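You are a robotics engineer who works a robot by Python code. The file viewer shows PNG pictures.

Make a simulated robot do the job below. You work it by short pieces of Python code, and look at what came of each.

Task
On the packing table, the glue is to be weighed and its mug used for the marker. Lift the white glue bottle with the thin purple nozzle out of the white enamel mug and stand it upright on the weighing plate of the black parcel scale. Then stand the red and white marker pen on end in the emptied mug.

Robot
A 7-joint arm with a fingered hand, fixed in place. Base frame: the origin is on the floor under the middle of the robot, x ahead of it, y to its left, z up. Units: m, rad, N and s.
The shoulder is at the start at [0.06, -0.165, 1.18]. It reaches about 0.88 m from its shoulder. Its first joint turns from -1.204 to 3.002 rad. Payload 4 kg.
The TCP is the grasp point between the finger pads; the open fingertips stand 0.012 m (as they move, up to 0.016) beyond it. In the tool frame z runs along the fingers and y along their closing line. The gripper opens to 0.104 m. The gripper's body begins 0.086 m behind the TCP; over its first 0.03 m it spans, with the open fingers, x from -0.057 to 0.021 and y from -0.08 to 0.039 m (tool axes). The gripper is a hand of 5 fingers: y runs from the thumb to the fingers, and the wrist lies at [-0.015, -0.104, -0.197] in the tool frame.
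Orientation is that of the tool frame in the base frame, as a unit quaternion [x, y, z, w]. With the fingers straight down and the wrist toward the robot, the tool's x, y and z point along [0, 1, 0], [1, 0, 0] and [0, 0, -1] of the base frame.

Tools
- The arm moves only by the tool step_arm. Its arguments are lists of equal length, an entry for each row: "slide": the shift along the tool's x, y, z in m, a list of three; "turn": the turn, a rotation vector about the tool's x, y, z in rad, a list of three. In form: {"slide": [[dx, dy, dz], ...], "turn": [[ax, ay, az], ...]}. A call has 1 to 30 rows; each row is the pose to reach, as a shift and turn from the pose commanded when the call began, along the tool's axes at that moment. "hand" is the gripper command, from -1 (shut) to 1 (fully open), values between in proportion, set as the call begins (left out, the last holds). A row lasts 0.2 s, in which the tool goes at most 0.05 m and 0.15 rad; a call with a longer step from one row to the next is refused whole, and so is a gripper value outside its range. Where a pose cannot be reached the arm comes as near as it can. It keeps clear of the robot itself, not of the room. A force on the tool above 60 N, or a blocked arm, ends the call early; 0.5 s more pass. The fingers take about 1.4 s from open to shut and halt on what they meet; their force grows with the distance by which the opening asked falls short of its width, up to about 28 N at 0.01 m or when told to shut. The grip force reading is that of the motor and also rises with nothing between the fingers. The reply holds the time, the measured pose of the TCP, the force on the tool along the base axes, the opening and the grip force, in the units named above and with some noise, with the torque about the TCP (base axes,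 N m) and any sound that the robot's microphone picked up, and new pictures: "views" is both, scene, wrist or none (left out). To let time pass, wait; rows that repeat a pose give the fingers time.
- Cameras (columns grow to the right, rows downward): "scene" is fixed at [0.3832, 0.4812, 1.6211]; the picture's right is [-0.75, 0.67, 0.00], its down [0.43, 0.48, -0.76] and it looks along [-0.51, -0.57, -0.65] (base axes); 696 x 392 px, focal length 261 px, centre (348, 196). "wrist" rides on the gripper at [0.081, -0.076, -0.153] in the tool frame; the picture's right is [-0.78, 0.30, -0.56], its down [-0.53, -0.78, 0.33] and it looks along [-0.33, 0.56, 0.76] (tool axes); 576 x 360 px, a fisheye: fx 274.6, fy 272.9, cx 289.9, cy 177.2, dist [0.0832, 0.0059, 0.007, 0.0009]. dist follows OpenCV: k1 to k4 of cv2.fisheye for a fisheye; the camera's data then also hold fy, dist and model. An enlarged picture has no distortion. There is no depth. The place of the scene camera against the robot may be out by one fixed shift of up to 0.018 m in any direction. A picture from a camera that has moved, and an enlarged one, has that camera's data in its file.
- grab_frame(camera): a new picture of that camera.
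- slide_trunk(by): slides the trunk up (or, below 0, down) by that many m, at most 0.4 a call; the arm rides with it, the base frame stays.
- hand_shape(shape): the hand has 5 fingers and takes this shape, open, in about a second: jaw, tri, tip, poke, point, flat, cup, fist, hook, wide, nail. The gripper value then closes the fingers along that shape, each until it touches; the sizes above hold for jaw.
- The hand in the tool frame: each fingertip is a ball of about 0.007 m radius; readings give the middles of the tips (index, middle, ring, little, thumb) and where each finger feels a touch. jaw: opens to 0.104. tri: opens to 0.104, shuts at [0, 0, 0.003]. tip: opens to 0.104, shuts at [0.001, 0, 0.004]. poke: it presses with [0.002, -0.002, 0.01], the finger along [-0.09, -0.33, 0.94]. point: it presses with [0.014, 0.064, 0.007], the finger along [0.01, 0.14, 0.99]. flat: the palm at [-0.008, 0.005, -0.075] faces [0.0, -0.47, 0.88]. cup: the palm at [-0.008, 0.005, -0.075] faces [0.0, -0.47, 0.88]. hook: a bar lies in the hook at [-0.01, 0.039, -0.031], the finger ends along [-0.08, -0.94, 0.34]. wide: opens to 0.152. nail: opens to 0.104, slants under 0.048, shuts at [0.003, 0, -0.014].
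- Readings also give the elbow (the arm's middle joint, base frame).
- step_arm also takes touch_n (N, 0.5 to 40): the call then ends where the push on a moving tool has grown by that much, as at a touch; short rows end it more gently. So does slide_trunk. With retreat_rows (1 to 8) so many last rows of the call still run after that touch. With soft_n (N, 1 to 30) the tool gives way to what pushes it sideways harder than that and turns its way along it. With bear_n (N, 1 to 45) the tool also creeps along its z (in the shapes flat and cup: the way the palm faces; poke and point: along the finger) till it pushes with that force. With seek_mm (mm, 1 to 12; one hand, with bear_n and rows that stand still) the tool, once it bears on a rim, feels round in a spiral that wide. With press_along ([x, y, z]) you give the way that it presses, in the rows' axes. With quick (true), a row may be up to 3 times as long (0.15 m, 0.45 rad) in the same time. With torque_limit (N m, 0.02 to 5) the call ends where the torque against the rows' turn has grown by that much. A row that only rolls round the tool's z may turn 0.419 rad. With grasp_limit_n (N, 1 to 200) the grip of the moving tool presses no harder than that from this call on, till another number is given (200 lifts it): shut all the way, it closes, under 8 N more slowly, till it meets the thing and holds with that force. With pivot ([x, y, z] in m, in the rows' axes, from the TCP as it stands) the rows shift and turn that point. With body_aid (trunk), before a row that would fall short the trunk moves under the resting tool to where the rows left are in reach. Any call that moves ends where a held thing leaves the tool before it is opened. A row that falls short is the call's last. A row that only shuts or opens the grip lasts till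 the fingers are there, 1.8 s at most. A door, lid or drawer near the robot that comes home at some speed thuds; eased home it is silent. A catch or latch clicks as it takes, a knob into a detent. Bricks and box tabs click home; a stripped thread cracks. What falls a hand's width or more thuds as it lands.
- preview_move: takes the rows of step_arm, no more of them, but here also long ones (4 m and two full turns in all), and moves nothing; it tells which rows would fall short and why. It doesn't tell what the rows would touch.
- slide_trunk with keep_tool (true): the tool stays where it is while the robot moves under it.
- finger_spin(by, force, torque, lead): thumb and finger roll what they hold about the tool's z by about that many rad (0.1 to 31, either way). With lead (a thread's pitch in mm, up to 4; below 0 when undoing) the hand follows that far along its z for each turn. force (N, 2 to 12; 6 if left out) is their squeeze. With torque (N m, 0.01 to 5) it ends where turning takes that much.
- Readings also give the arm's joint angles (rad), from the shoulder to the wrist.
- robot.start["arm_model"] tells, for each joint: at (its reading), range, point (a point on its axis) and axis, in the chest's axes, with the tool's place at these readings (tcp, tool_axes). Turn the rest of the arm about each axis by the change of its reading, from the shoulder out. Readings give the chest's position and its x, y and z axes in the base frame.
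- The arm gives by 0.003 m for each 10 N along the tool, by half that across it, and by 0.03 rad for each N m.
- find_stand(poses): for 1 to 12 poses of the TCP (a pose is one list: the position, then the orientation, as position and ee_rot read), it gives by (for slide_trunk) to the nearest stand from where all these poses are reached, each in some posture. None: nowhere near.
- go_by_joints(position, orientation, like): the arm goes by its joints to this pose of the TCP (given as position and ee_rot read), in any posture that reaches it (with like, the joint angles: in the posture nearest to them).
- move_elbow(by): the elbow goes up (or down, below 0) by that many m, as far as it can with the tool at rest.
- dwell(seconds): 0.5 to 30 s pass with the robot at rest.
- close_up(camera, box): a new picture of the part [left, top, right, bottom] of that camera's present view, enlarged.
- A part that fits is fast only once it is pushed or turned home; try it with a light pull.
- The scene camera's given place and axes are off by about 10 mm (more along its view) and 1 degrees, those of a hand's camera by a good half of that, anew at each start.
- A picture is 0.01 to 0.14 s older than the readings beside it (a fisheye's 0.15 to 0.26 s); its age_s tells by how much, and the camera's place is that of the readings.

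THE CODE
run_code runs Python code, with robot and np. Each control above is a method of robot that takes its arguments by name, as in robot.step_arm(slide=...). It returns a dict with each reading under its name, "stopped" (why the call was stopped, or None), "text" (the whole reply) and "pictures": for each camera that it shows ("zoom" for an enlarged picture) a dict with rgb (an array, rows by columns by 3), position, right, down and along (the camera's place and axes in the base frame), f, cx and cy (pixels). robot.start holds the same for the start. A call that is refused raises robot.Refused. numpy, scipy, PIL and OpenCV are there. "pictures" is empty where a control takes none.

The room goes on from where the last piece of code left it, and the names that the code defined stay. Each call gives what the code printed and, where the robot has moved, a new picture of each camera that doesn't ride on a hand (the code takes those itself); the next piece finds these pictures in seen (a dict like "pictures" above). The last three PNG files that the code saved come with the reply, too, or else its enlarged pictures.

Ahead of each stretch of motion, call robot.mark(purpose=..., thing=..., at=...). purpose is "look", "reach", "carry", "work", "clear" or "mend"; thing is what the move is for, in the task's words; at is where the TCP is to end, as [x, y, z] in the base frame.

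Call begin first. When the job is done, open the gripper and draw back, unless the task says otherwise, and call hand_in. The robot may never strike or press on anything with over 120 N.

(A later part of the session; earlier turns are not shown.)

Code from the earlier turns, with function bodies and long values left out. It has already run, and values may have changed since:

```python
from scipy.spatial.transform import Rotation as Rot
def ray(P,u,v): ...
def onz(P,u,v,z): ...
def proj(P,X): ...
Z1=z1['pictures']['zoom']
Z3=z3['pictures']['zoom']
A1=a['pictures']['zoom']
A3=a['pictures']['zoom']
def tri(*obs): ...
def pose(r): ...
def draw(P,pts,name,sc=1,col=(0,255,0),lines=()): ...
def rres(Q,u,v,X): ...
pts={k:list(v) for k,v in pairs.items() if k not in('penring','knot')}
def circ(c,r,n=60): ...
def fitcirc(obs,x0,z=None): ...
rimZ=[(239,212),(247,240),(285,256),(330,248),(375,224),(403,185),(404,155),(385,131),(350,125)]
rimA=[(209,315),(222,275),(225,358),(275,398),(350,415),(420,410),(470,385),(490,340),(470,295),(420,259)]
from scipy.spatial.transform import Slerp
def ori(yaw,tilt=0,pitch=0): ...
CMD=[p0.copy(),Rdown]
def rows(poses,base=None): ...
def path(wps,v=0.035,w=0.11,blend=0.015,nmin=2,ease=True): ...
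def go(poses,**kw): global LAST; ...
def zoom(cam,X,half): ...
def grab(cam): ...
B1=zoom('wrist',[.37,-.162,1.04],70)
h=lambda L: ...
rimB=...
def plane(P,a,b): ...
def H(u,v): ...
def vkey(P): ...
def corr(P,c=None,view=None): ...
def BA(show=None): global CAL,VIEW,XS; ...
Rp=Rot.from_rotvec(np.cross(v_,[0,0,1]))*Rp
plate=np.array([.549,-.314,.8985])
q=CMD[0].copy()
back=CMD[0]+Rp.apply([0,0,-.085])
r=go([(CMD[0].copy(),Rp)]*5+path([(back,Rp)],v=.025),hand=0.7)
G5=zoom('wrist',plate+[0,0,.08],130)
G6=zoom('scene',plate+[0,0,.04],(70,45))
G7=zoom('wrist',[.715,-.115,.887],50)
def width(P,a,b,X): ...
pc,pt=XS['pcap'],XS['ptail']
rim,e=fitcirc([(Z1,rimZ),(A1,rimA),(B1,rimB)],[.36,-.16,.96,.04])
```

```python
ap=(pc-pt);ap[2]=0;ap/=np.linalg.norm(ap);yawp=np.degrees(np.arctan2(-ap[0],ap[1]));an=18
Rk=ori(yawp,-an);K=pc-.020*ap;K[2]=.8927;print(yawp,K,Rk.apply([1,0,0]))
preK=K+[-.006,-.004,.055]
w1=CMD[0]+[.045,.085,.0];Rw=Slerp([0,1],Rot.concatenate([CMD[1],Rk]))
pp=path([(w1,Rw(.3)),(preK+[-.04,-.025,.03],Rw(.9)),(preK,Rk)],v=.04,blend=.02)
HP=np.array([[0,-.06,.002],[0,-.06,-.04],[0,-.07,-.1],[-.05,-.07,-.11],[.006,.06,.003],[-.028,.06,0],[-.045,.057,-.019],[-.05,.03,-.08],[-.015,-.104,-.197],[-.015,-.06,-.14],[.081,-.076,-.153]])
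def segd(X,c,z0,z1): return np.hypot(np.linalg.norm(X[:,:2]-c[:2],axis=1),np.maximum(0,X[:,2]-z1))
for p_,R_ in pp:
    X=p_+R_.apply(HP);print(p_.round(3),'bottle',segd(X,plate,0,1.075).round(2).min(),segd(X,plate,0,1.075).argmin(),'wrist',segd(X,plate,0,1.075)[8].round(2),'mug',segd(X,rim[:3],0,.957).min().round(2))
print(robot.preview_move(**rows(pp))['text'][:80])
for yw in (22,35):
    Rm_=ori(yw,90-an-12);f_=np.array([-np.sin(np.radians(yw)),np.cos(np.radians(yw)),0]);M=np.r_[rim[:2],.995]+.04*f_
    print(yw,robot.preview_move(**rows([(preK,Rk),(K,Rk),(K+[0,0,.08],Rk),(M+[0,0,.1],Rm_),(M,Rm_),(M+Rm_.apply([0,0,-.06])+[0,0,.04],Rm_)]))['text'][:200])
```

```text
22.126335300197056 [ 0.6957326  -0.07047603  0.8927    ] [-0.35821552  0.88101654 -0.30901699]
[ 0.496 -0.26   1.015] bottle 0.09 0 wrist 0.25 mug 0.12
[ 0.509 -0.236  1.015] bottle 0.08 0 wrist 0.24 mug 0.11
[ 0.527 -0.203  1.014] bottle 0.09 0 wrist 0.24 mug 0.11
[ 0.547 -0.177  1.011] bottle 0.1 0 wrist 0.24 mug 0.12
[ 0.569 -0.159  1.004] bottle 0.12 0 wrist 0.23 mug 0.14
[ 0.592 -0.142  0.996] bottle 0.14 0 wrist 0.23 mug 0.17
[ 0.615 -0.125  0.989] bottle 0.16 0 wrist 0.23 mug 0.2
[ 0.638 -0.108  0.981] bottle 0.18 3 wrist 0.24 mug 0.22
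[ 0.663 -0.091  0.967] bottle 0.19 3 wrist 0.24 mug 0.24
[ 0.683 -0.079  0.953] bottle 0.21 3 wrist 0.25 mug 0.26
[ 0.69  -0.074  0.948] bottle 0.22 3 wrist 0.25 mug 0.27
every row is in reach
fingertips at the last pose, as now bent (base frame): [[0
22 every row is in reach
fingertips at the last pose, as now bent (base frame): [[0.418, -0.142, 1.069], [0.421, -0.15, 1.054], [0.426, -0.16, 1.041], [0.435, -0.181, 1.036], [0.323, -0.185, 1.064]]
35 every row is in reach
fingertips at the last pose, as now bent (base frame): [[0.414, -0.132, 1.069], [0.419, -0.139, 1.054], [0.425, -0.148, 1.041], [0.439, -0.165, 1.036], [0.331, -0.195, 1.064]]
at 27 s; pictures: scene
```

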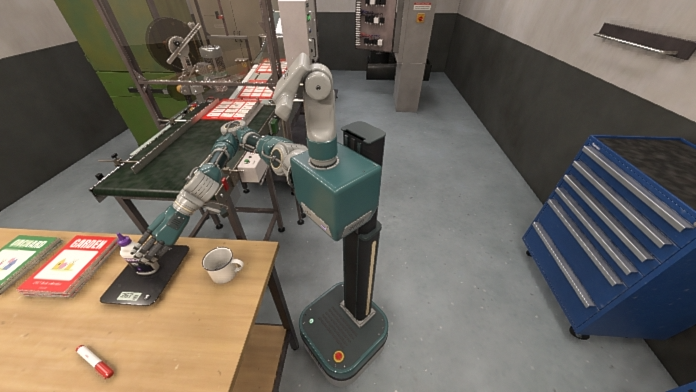

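```python
robot.mark(purpose='reach',thing='red and white marker pen',at=K.tolist())
r=robot.hand_shape(shape='tri');print(r['text'])
r=go(pp,hand=-0.1,grasp_limit_n=8)
p13,R13=pose(r);tips13=p13+R13.apply(np.array(r['fingertips']))
K1=zoom('wrist',K+[0,0,.02],100);K2=zoom('scene',K+[0,0,.03],(60,35))
PQ=np.array([XS[k] for k in('pcap','pring','ptail','penlogo','k3','k4')])
draw(corr(K1),np.r_[PQ,tips13],'a.png',2);draw(corr(K2),np.r_[PQ,tips13],'b.png',2)
print(preK,p13)
```

```text
clock: 28.2
position: [0.4925, -0.2716, 1.0134]
ee_rot: [0.26, 0.852, -0.15, 0.429]
force: [-1.0, 0.0, 0.2]
moment: [-0.02, -0.05, 0.02]
grip_width: 0.0986
grip_force: 0.1
shape: tri
fingertips: [[0.0098, 0.0588, 0.0026], [-0.0086, 0.059, 0.0043], [-0.025, -0.0069, -0.0526], [-0.0359, -0.0089, -0.0569], [0.0006, -0.0595, 0.0021]]
joint angles: [0.461, 1.459, -0.559, 2.421, 0.541, -0.909, -0.093]
elbow: [0.0963, -0.5007, 1.1452]
trunk travel left (down, up): [-0.676, 0.234]
chest position: [0.0013, -0.0038, 1.1803]
chest axes: [[1.0, 0.0, -0.0012], [0.0, 1.0, 0.0035], [0.0012, -0.0035, 1.0]]
clock: 30.8
position: [0.69, -0.0749, 0.9499]
ee_rot: [0.552, 0.82, -0.086, 0.126]
force: [1.4, 0.1, 0.6]
moment: [-0.02, -0.04, 0.0]
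grip_width: 0.0469
grip_force: 0.1
shape: tri
fingertips: [[0.0092, 0.0314, 0.0038], [-0.0085, 0.0313, 0.0039], [-0.0247, -0.007, -0.0552], [-0.0357, -0.0074, -0.0619], [0.0007, -0.0302, 0.003]]
joint angles: [0.995, 0.302, -0.735, 1.438, 0.417, -1.468, 0.152]
elbow: [0.3446, -0.2517, 1.0131]
joints allow a turn about the tool's z of: [2.094, -1.571]
trunk travel left (down, up): [-0.676, 0.234]
chest position: [0.0035, -0.0011, 1.1806]
chest axes: [[1.0, 0.0, -0.0033], [0.0, 1.0, 0.0017], [0.0033, -0.0017, 1.0]]
[ 0.6897326  -0.07447603  0.9477    ] [ 0.69   -0.0749  0.9499]
at 31 s; pictures: scene, a.png, b.png
```

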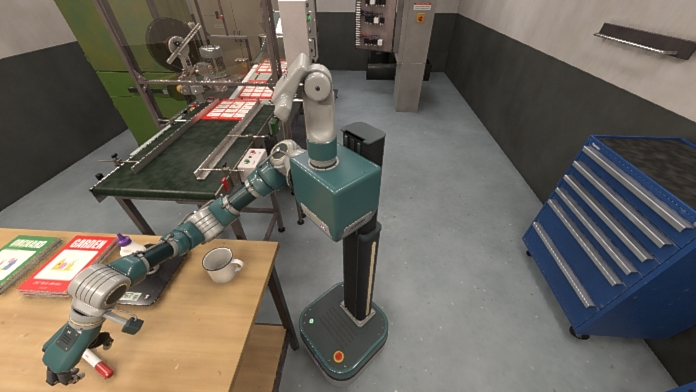

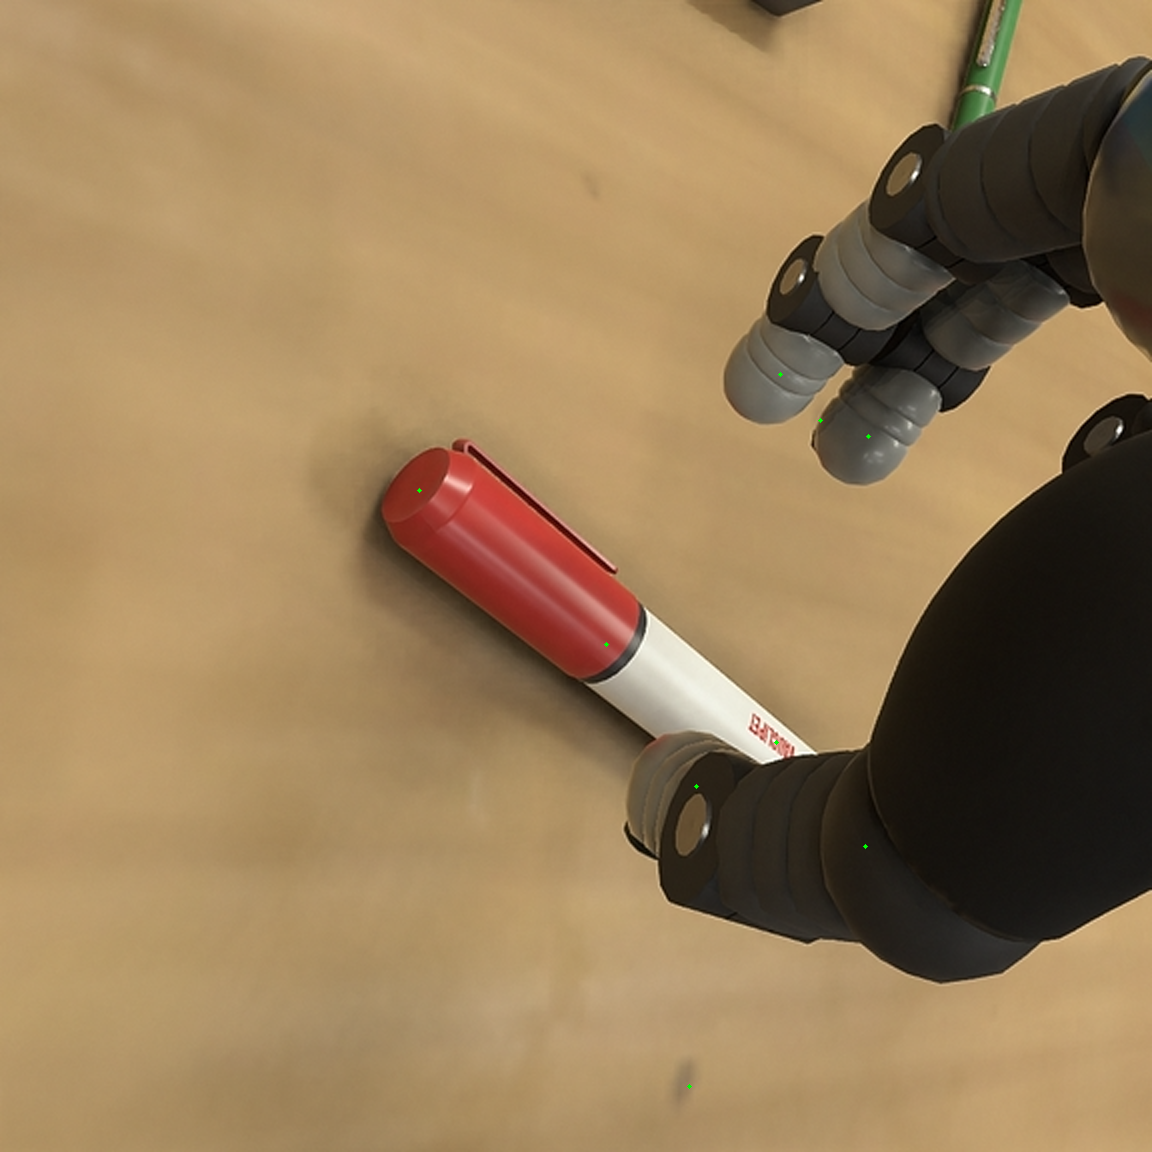

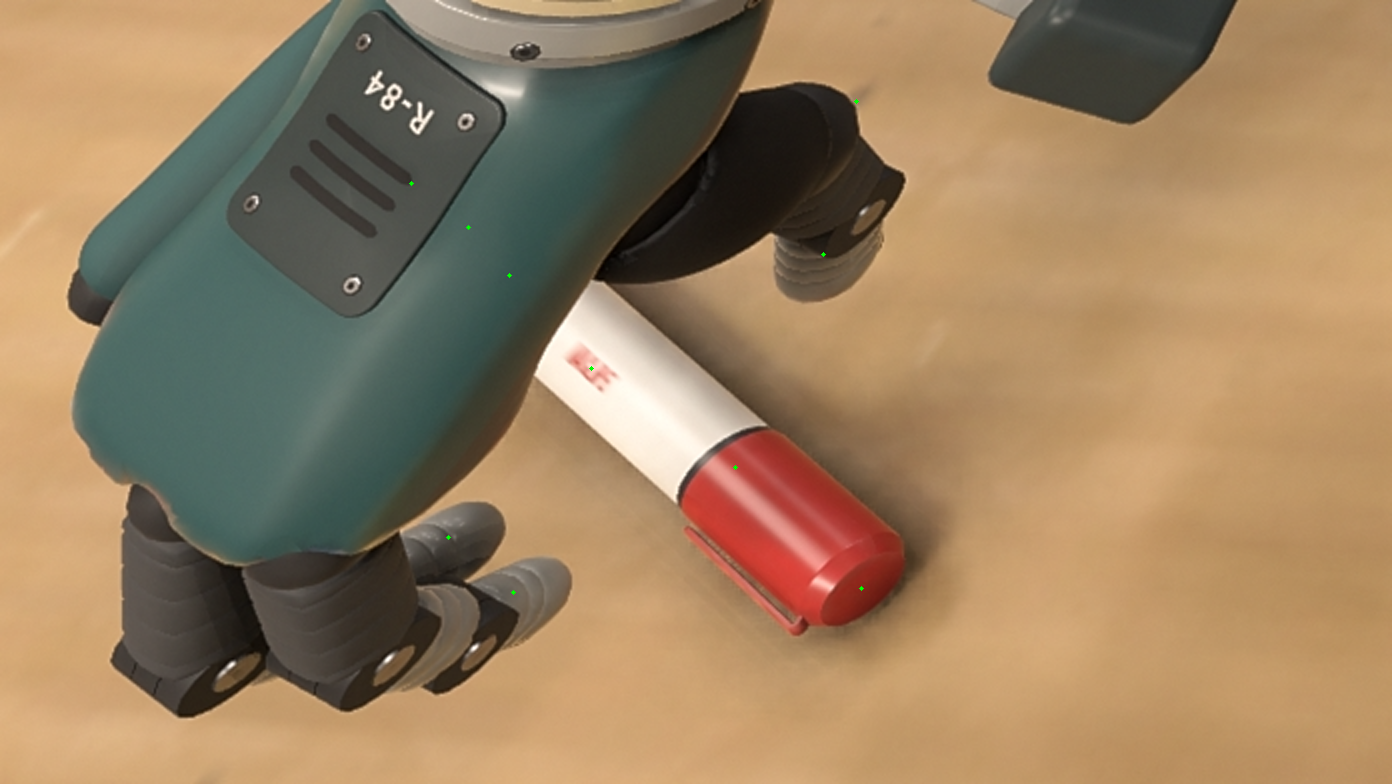

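```python
robot.mark(purpose='reach',thing='red and white marker pen',at=K.tolist())
r=robot.move_elbow(by=0.07);print(r['text'])
p13,R13=pose(r);tips13=p13+R13.apply(np.array(r['fingertips']))
K3=zoom('scene',[.44,-.22,.98],(100,56));L=[circ(rim[:3],rim[3])]
draw(corr(K3),None,'b.png',2,lines=L)
K1=zoom('wrist',K+[0,0,.02],100);draw(corr(K1),np.r_[PQ,tips13],'a.png',2)
print(robot.preview_move(slide=[[0,0,0]],turn=[[0,0,0]])['text']);print((CMD[0]+CMD[1].apply(np.array(r['fingertips']))).round(4),tips13.round(4))
```

```text
clock: 31.9
position: [0.6903, -0.0751, 0.9501]
ee_rot: [0.552, 0.819, -0.086, 0.129]
force: [0.2, -0.3, 0.3]
moment: [0.02, -0.06, 0.03]
grip_width: 0.0469
grip_force: 0.1
shape: tri
fingertips: [[0.0092, 0.0314, 0.0038], [-0.0085, 0.0313, 0.0039], [-0.0247, -0.007, -0.0552], [-0.0357, -0.0074, -0.0619], [0.0007, -0.0302, 0.003]]
joint angles: [1.234, 0.463, -1.159, 1.44, 0.686, -1.316, 0.403]
elbow: [0.3602, -0.298, 1.0868]
trunk travel left (down, up): [-0.676, 0.234]
chest position: [0.0034, -0.0016, 1.1801]
chest axes: [[1.0, 0.0, -0.0032], [0.0, 1.0, 0.0021], [0.0032, -0.0021, 1.0]]
every row is in reach
fingertips at the last pose, as now bent (base frame): [[0.716, -0.057, 0.941], [0.723, -0.073, 0.947], [0.686, -0.084, 1.008], [0.689, -0.093, 1.018], [0.662, -0.088, 0.945]]
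[[ 0.716  -0.0556  0.9412]
 [ 0.7222 -0.0713  0.9466]
 [ 0.6857 -0.0831  1.0078]
 [ 0.6885 -0.091   1.0176]
 [ 0.6619 -0.0861  0.9446]] [[ 0.7166 -0.0563  0.9437]
 [ 0.7228 -0.072   0.949 ]
 [ 0.6862 -0.0839  1.0102]
 [ 0.689  -0.0918  1.0199]
 [ 0.6624 -0.0867  0.947 ]]
at 32 s; pictures: scene, b.png, a.png
```

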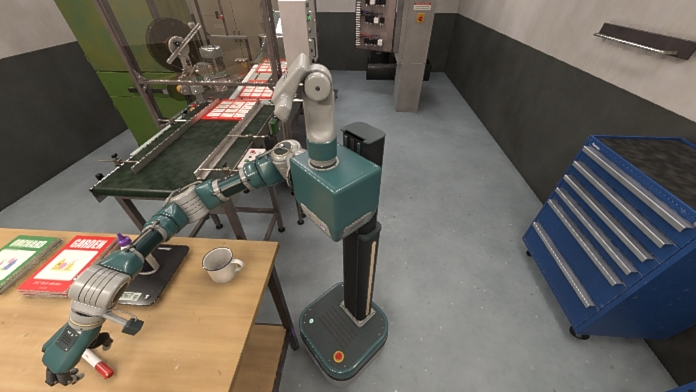

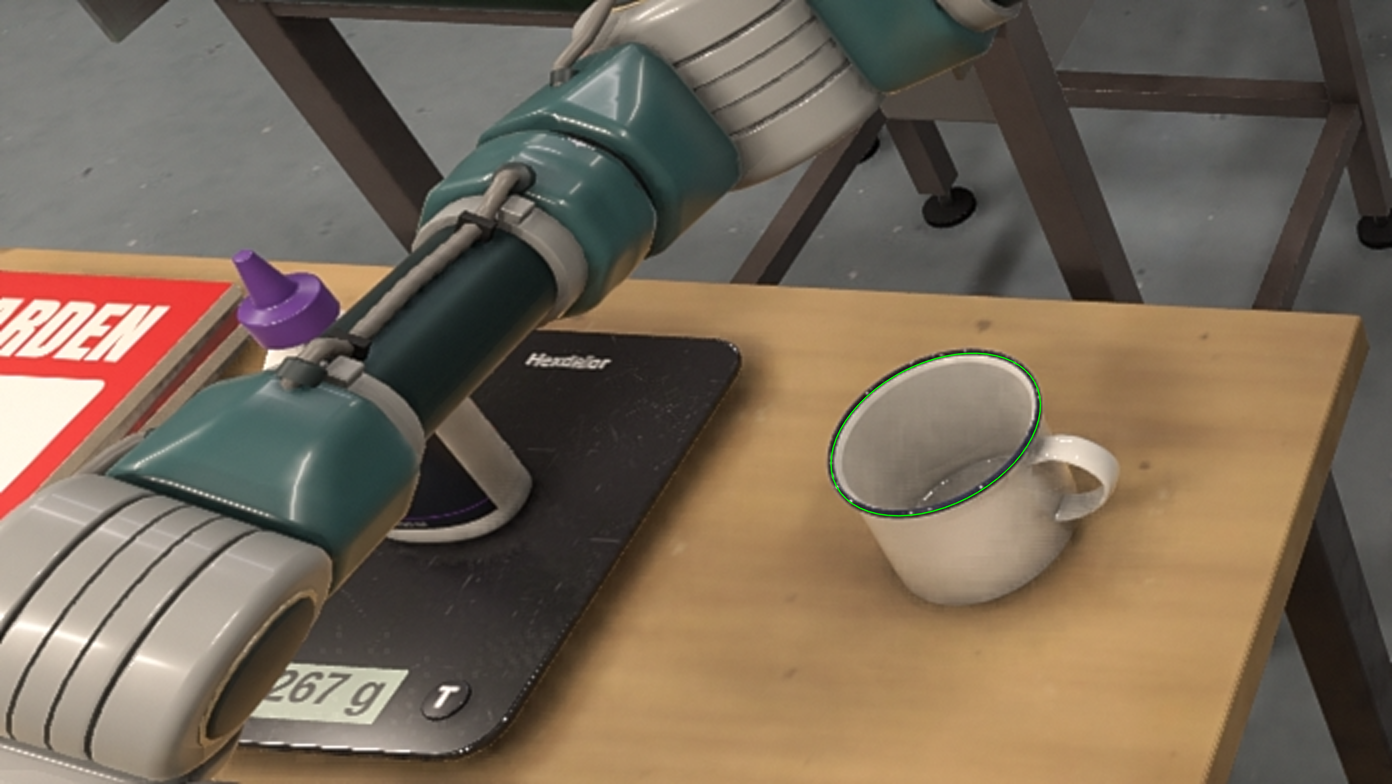

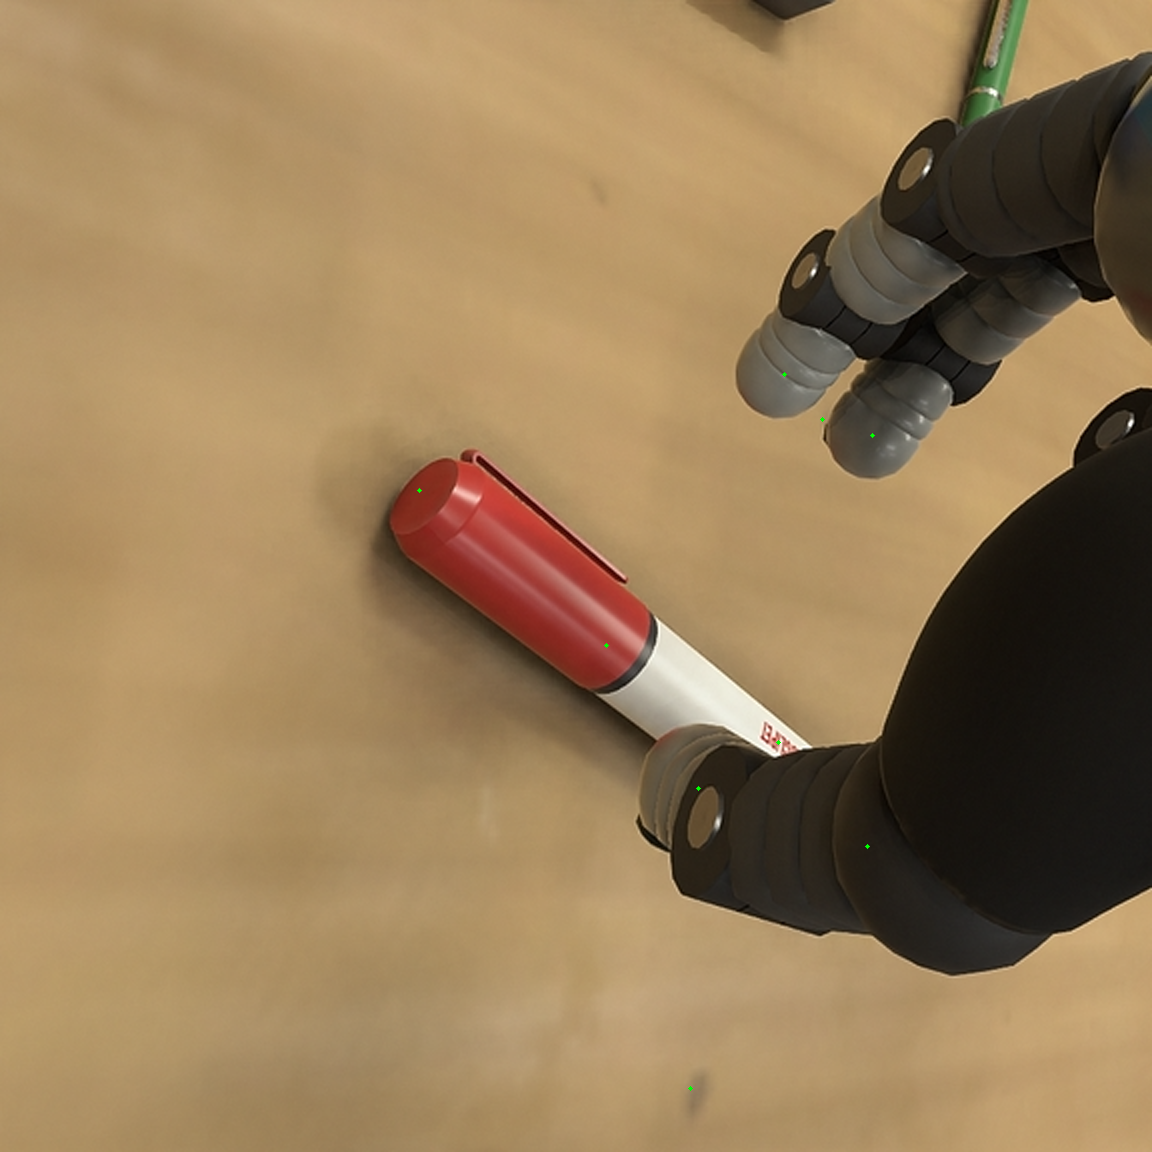

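```python
an=14;Rk=ori(yawp,-an);K=pc-.022*ap+[.0005,0,0];K[2]=.8925
robot.mark(purpose='reach',thing='red and white marker pen',at=K.tolist())
pp=path([(K+[0,0,.006],Rk)],v=.012,ease=False)+[(K+[0,0,z],Rk) for z in(.003,.001,-.001,-.003,-.0045)]
r=go(pp,touch_n=2.0,hand=-0.2)
p14,R14=pose(r);tips14=p14+R14.apply(np.array(r['fingertips']));print(tips14.round(4))
K4=zoom('wrist',K,70);K5=zoom('scene',K+[0,0,.01],(45,28))
draw(corr(K4),np.r_[PQ,tips14],'a.png',2);draw(corr(K5),np.r_[PQ,tips14],'b.png',2)
print(R14.inv().apply(np.array([pc,pt])-p14))
```

```text
clock: 35.0
position: [0.6967, -0.0728, 0.8945]
ee_rot: [0.554, 0.824, -0.068, 0.1]
force: [-0.6, 0.0, 0.6]
moment: [0.0, 0.01, 0.02]
grip_width: 0.042
grip_force: 0.0
shape: tri
fingertips: [[0.0094, 0.0279, 0.0037], [-0.0086, 0.0281, 0.0038], [-0.0247, -0.007, -0.0552], [-0.0357, -0.0074, -0.0619], [0.0001, -0.0288, 0.0034]]
joint angles: [1.148, 0.443, -1.147, 1.353, 0.679, -1.194, 0.391]
elbow: [0.3507, -0.2946, 1.0601]
joints allow a turn about the tool's z of: [1.92, -1.396]
trunk travel left (down, up): [-0.675, 0.235]
chest position: [0.0034, -0.0014, 1.1802]
chest axes: [[1.0, 0.0, -0.0032], [0.0, 1.0, 0.002], [0.0032, -0.002, 1.0]]
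stopped in row 8: the force on the tool changed by as much as was asked; the commanded pose now lies on the row's line, as far along as the tool got
[[ 0.7194 -0.0546  0.8886]
 [ 0.7262 -0.0708  0.8928]
 [ 0.6943 -0.0853  0.954 ]
 [ 0.6974 -0.0939  0.9632]
 [ 0.6703 -0.0843  0.8912]]
[[ 2.32803050e-02  1.03131599e-06  3.44024517e-04]
 [-1.07347770e-01 -8.48603719e-05  3.26863836e-02]]
at 35 s; pictures: scene, a.png, b.png
```

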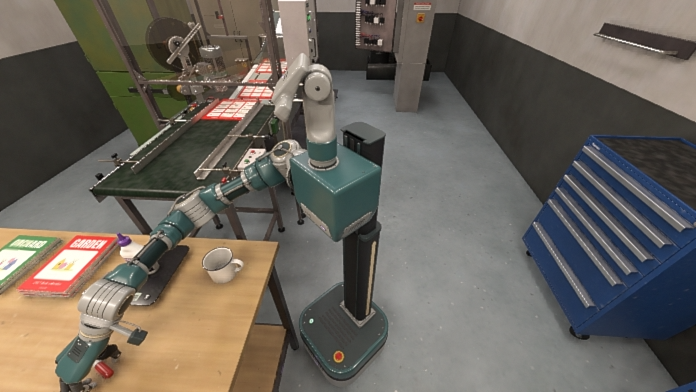

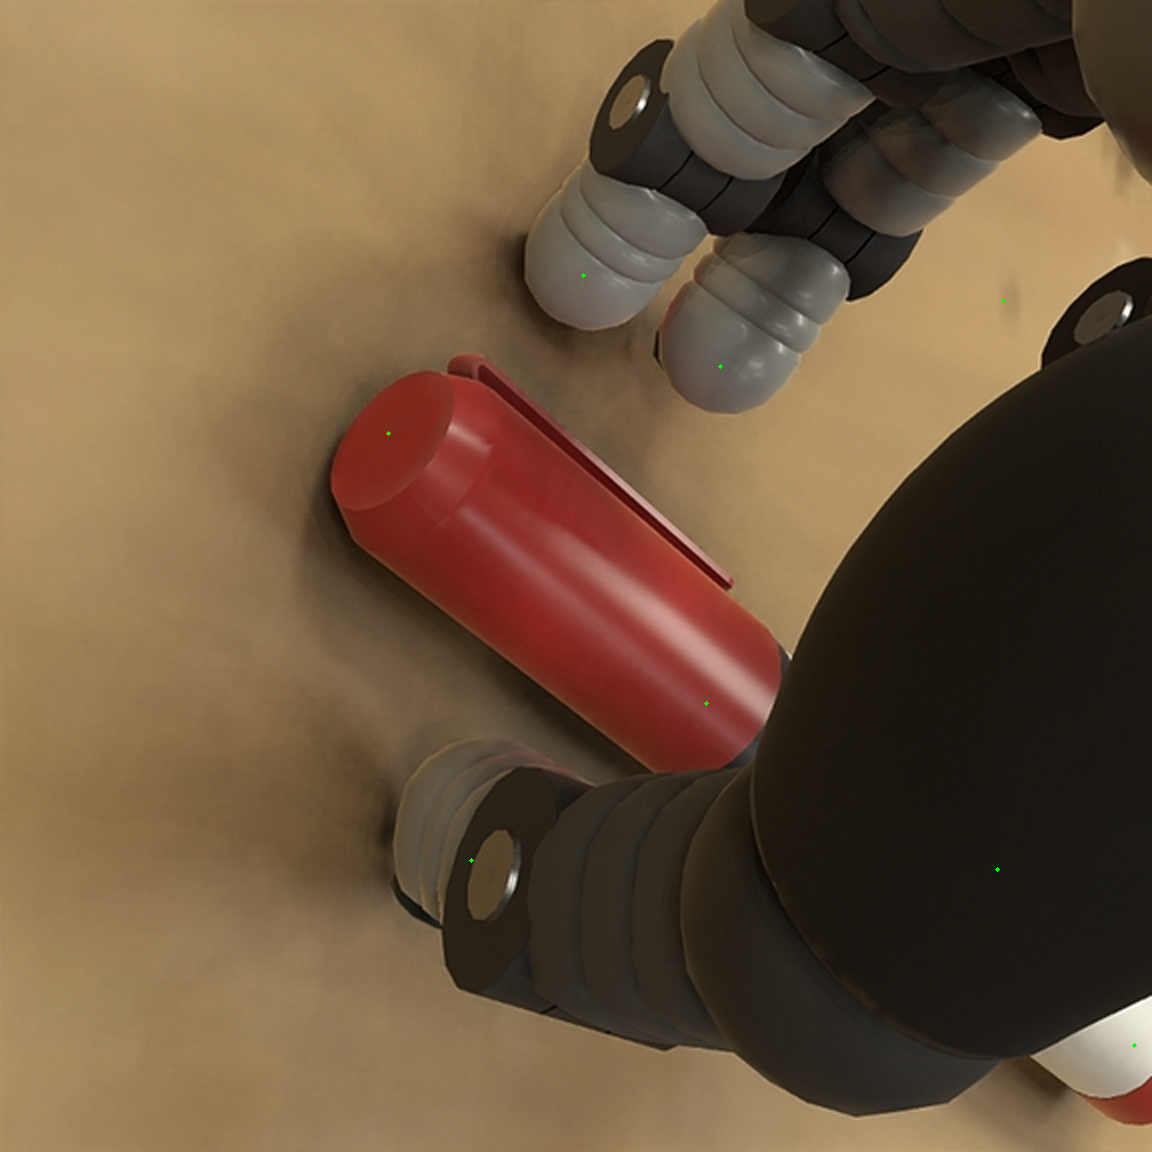

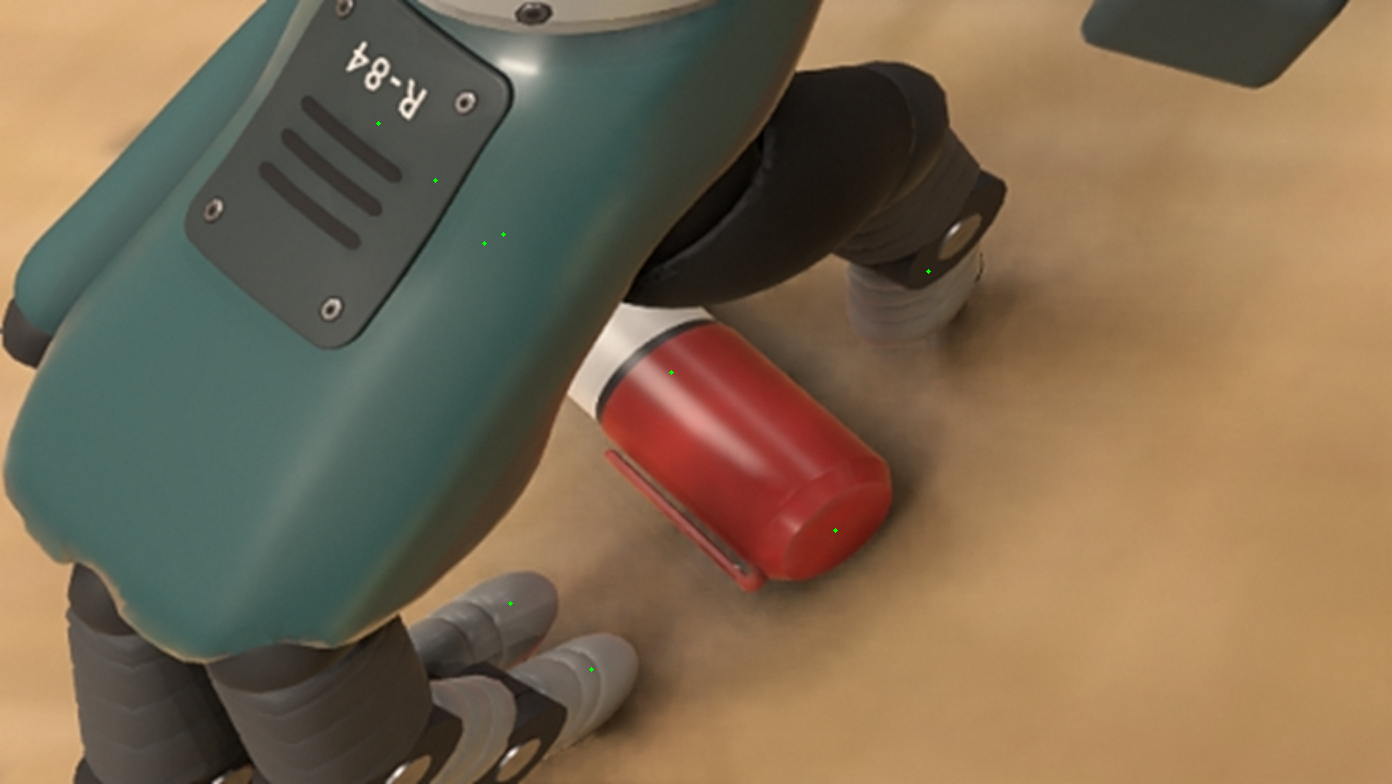

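```python
CMD[0]=np.array([K[0],K[1],.8935]);CMD[1]=Rk
robot.mark(purpose='reach',thing='red and white marker pen',at=CMD[0].tolist())
r=go([(CMD[0].copy(),Rk)]*5,hand=-1,grasp_limit_n=8)
p15,R15=pose(r);tips15=p15+R15.apply(np.array(r['fingertips']));print(tips15.round(4))
K6=zoom('wrist',K,70);K7=zoom('scene',K+[0,0,.01],(45,28))
draw(corr(K6),np.r_[PQ,tips15],'a.png',2);draw(corr(K7),np.r_[PQ,tips15],'b.png',2)
```

```text
clock: 37.4
position: [0.6967, -0.0727, 0.8947]
ee_rot: [0.553, 0.824, -0.068, 0.101]
force: [0.0, -0.1, -0.1]
mean force: [0.01, 0.03, 0.14]
moment: [0.02, 0.05, 0.0]
grip_width: 0.0162
grip_force: 8.2
shape: tri
fingertips: [[0.0075, 0.0126, 0.0037], [-0.0086, 0.013, 0.003], [-0.0252, -0.0069, -0.0642], [-0.0355, -0.0079, -0.0693], [-0.0005, -0.0166, 0.003]]
touch: [[0.0083, 0.0092, 0.0027], [-0.0092, 0.0078, 0.0048], -, -, [0.0004, -0.0113, 0.0041]]
joint angles: [1.148, 0.443, -1.147, 1.353, 0.679, -1.194, 0.391]
elbow: [0.3507, -0.2946, 1.0601]
joints allow a turn about the tool's z of: [1.92, -1.396]
trunk travel left (down, up): [-0.675, 0.235]
chest position: [0.0035, -0.0014, 1.1802]
chest axes: [[1.0, 0.0, -0.0033], [0.0, 1.0, 0.002], [0.0033, -0.002, 1.0]]
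[[ 0.7059 -0.062   0.8893]
 [ 0.7122 -0.0762  0.8939]
 [ 0.6937 -0.0836  0.9631]
 [ 0.6961 -0.0921  0.9705]
 [ 0.6818 -0.0801  0.8919]]
at 37 s; pictures: scene, a.png, b.png
```

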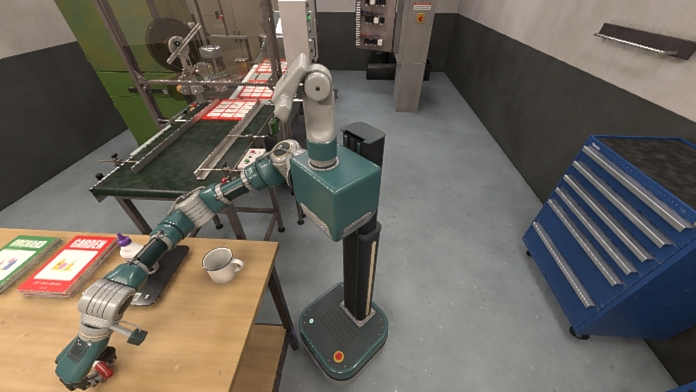

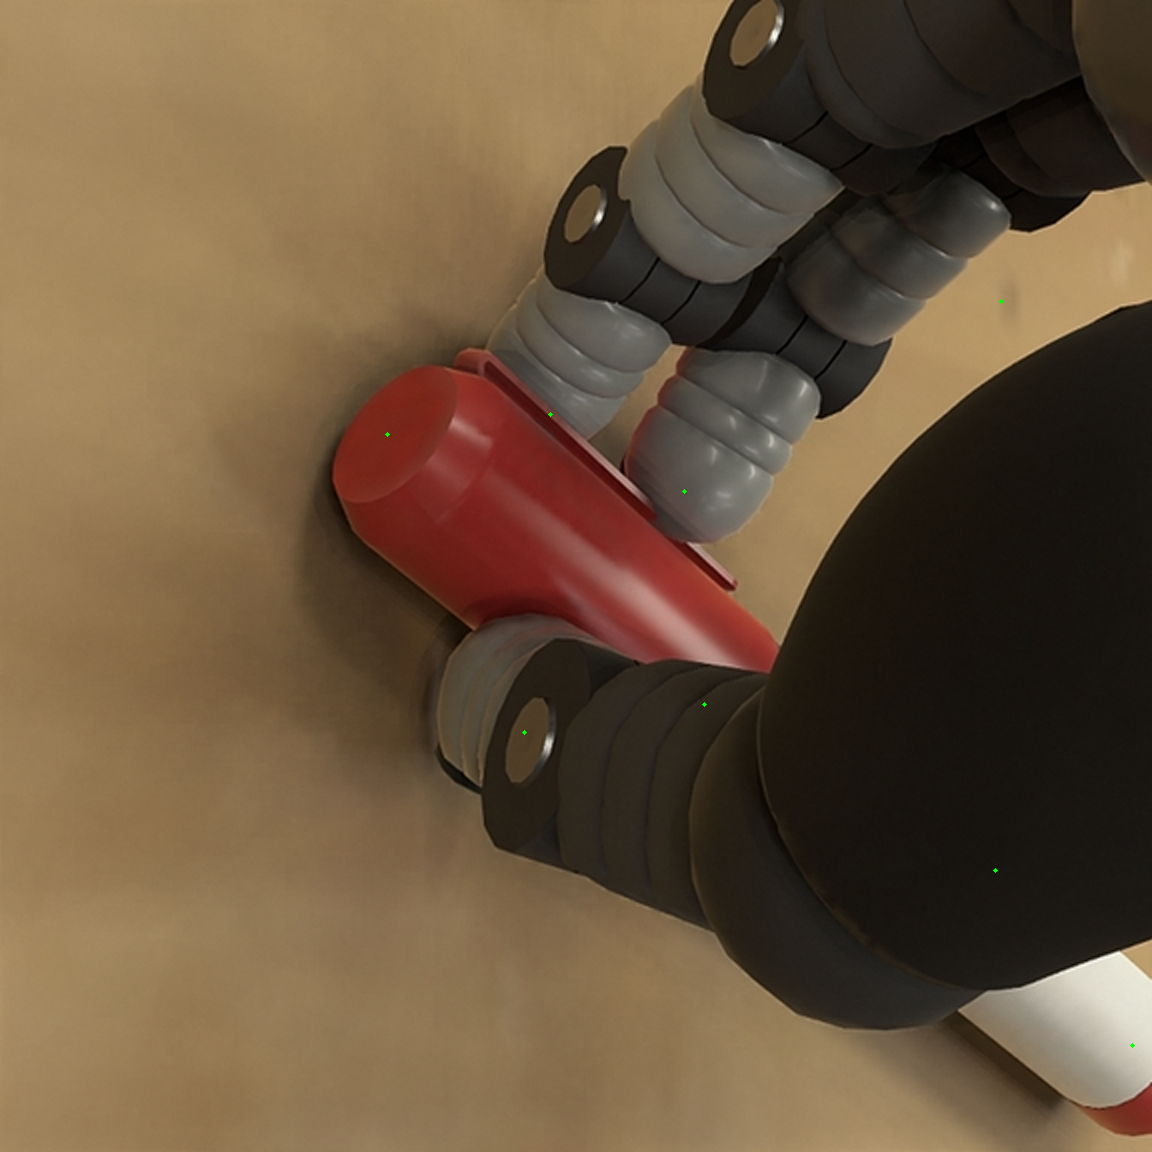

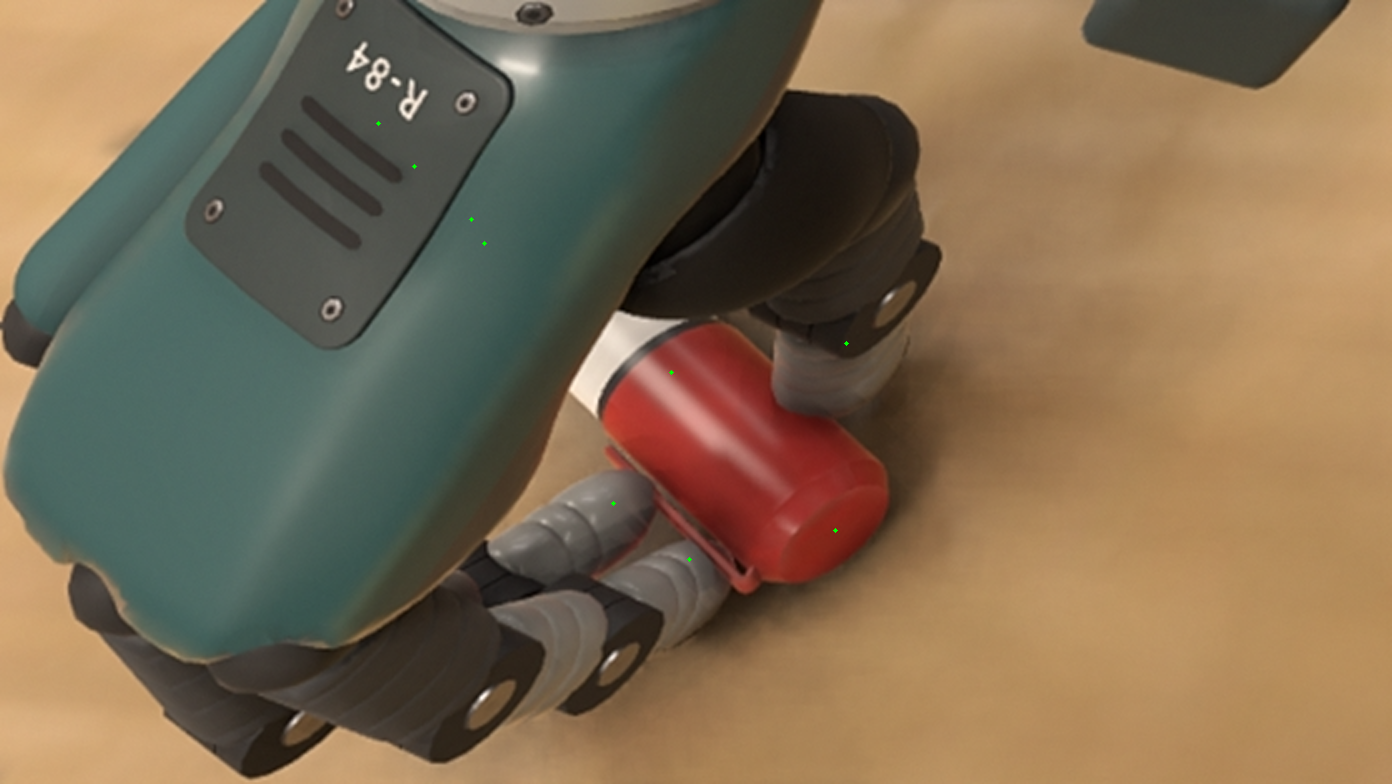

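```python
PT=R15.inv().apply(np.array([pc,XS['pring'],pt])-p15)
up=CMD[0]+[0,0,.035]
robot.mark(purpose='carry',thing='red and white marker pen',at=[.353,-.118,.995])
r=go(path([(up,Rk)],v=.009))
p16,R16=pose(r)
K8=zoom('wrist',p16+R16.apply([-.04,0,.015]),100);K9=zoom('scene',p16,(55,32))
draw(corr(K8),p16+R16.apply(PT),'a.png',2);draw(corr(K9),p16+R16.apply(PT),'b.png',2)
```

```text
clock: 38.9
position: [0.6977, -0.0728, 0.9307]
ee_rot: [0.553, 0.824, -0.068, 0.101]
force: [0.8, -0.3, -0.8]
moment: [-0.01, 0.0, 0.04]
grip_width: 0.0156
grip_force: 8.1
shape: tri
fingertips: [[0.0071, 0.0129, 0.0043], [-0.0086, 0.013, 0.003], [-0.0248, -0.0043, -0.066], [-0.0366, -0.0058, -0.0711], [0.0001, -0.0156, 0.0016]]
touch: [[0.0066, 0.0081, 0.0012], [-0.0082, 0.0084, 0.0049], -, -, [0.0002, -0.0101, 0.0027]]
joint angles: [1.196, 0.449, -1.121, 1.377, 0.714, -1.258, 0.374]
elbow: [0.354, -0.2953, 1.0734]
joints allow a turn about the tool's z of: [1.92, -1.396]
trunk travel left (down, up): [-0.675, 0.235]
chest position: [0.0035, -0.0015, 1.1802]
chest axes: [[1.0, 0.0, -0.0033], [0.0, 1.0, 0.002], [0.0033, -0.002, 1.0]]
at 39 s; pictures: scene, a.png, b.png
```

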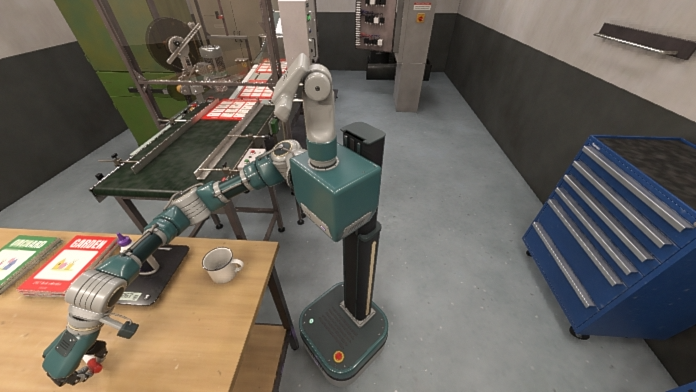

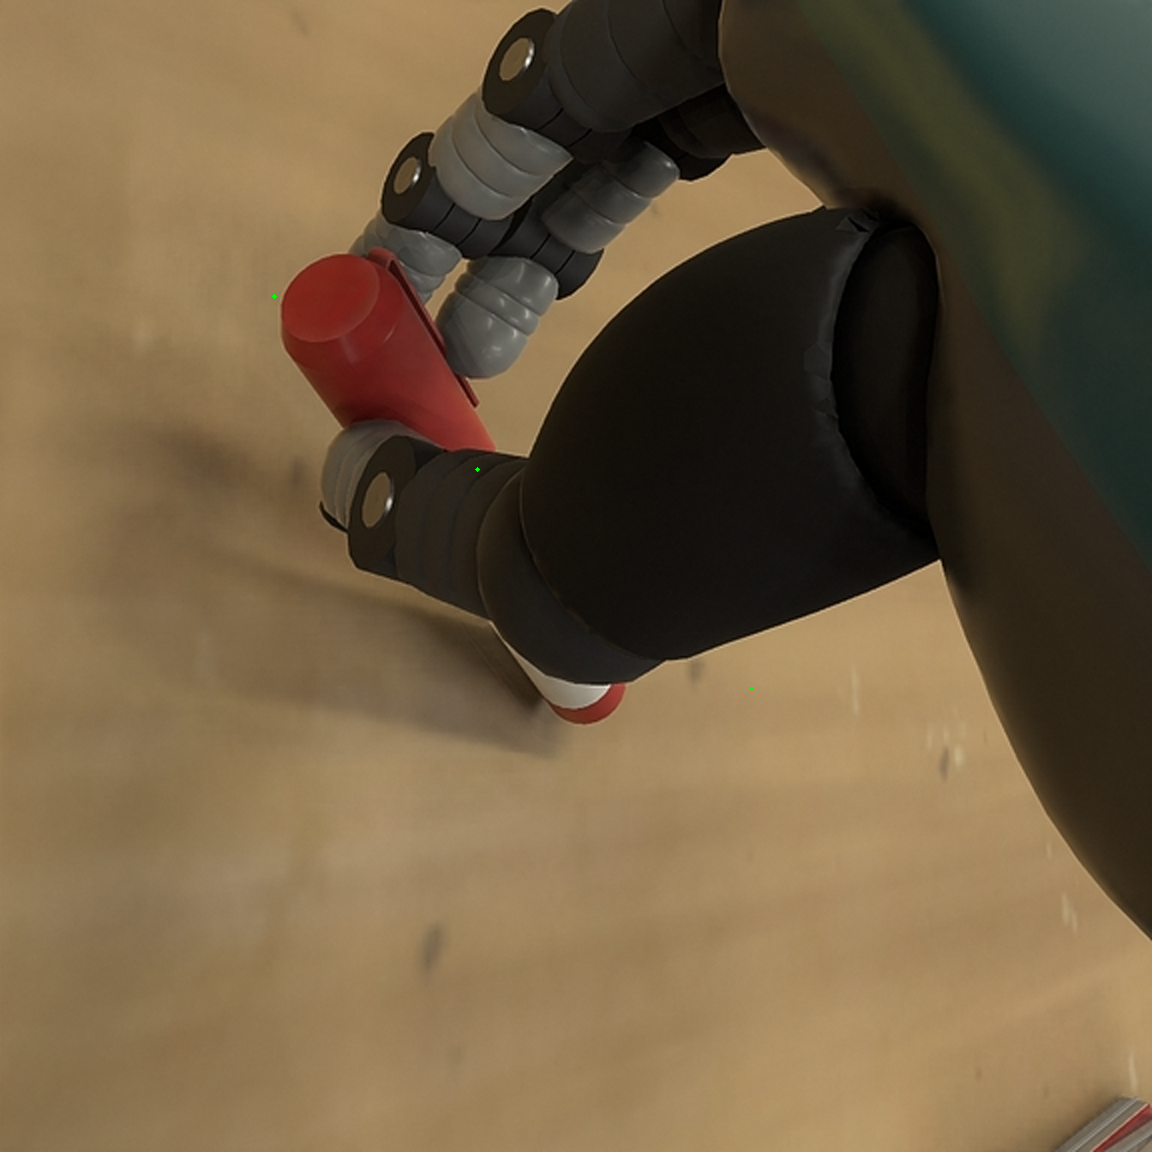

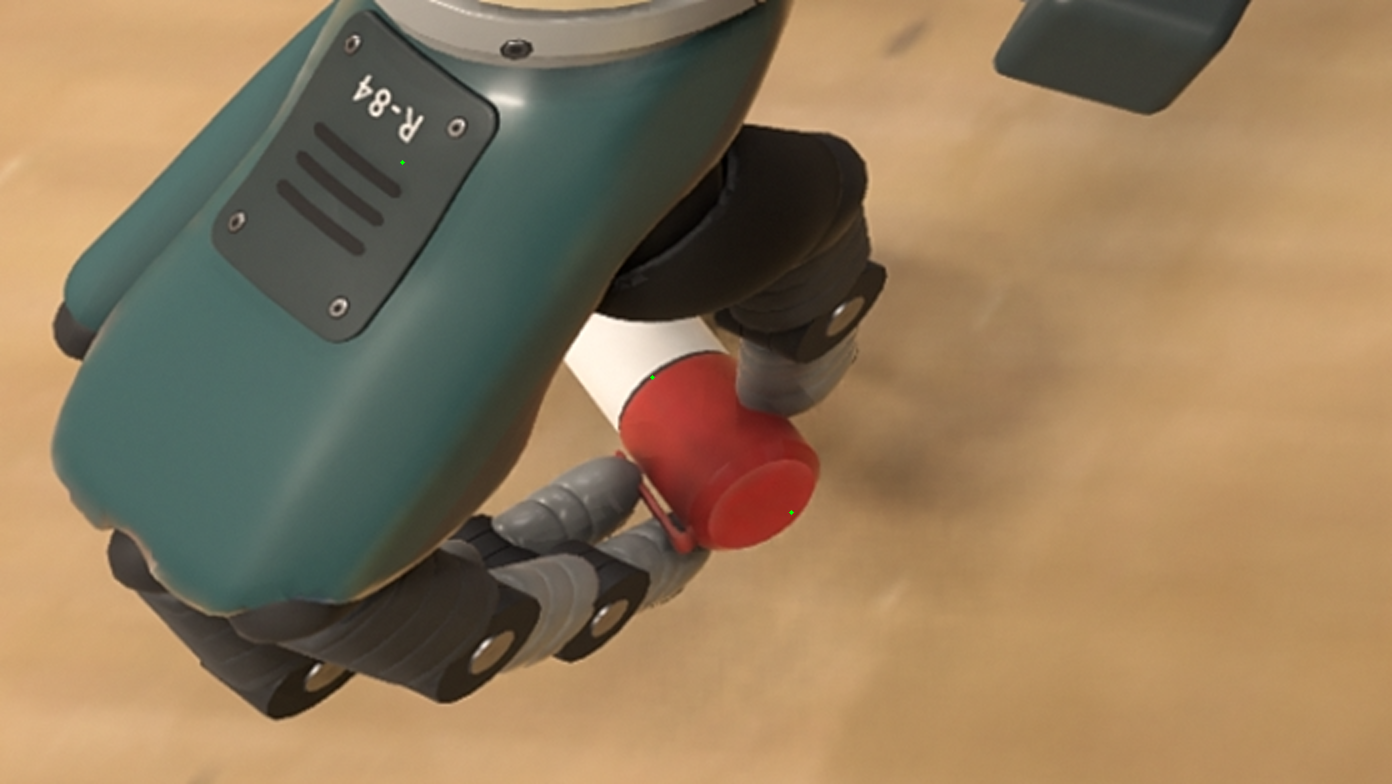

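```python
c_,e=tri((corr(K8),*H(329,298)),(corr(K9),*H(761,503)));print('cap end',c_,e)
def tail_from(P,u,v,c,Lp=.1346):
    o,d=ray(corr(P),u,v);b=d@(c-o);disc=b*b-((c-o)@(c-o)-Lp**2);return o+d*(b+np.sqrt(disc))
t_=tail_from(K8,*H(589,694),c_);print('tail',t_)
a_t=R16.inv().apply(t_-c_)/.1346;print('axis in tool',a_t,np.degrees(np.arctan2(a_t[2],-a_t[0])),'cap in tool',R16.inv().apply(c_-p16))
```

```text
cap end [ 0.69172293 -0.05469784  0.92995978] [np.float64(0.0012399996323954375), np.float64(0.0012399996323955752)]
tail [ 0.73444991 -0.17603627  0.89035483]
axis in tool [-0.85508518 -0.0476869   0.51628993] 31.12306374978478 cap in tool [ 0.0186319   0.0013276  -0.00387959]
at 39 s; pictures: none, as the robot has not moved
```

```python
up=np.array([.700,-.090,1.025]);Rv=ori(yawp,0)
robot.mark(purpose='carry',thing='red and white marker pen',at=[.36,-.135,.997])
r=go(path([(up,Rv)],v=.010))
p17,R17=pose(r)
K10=zoom('wrist',p17+R17.apply([-.02,0,.04]),100);K11=zoom('scene',p17-[0,0,.05],(70,40))
draw(corr(K10),None,'a.png',2);draw(corr(K11),None,'b.png',2)
```

```text
clock: 41.8
position: [0.6997, -0.0917, 1.0258]
ee_rot: [0.558, 0.83, 0.0, 0.0]
force: [0.6, -0.9, -0.1]
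moment: [0.0, 0.01, -0.01]
grip_width: 0.0136
grip_force: 7.6
shape: tri
fingertips: [[0.0071, 0.0129, 0.0043], [-0.0095, 0.0122, 0.0044], [-0.0248, -0.0043, -0.066], [-0.0366, -0.0058, -0.0711], [0.0003, -0.0156, 0.0033]]
touch: [[0.0075, 0.0081, 0.002], [-0.0056, 0.0084, 0.009], -, -, [0.0001, -0.0098, 0.0032]]
joint angles: [1.295, 0.49, -0.935, 1.311, 1.007, -1.347, 0.255]
elbow: [0.3585, -0.3099, 1.1098]
joints allow a turn about the tool's z of: [1.92, -1.222]
trunk travel left (down, up): [-0.675, 0.235]
chest position: [0.0035, -0.0033, 1.1792]
chest axes: [[1.0, 0.0, -0.0034], [0.0, 1.0, 0.0022], [0.0034, -0.0022, 1.0]]
at 42 s; pictures: scene, a.png, b.png
```

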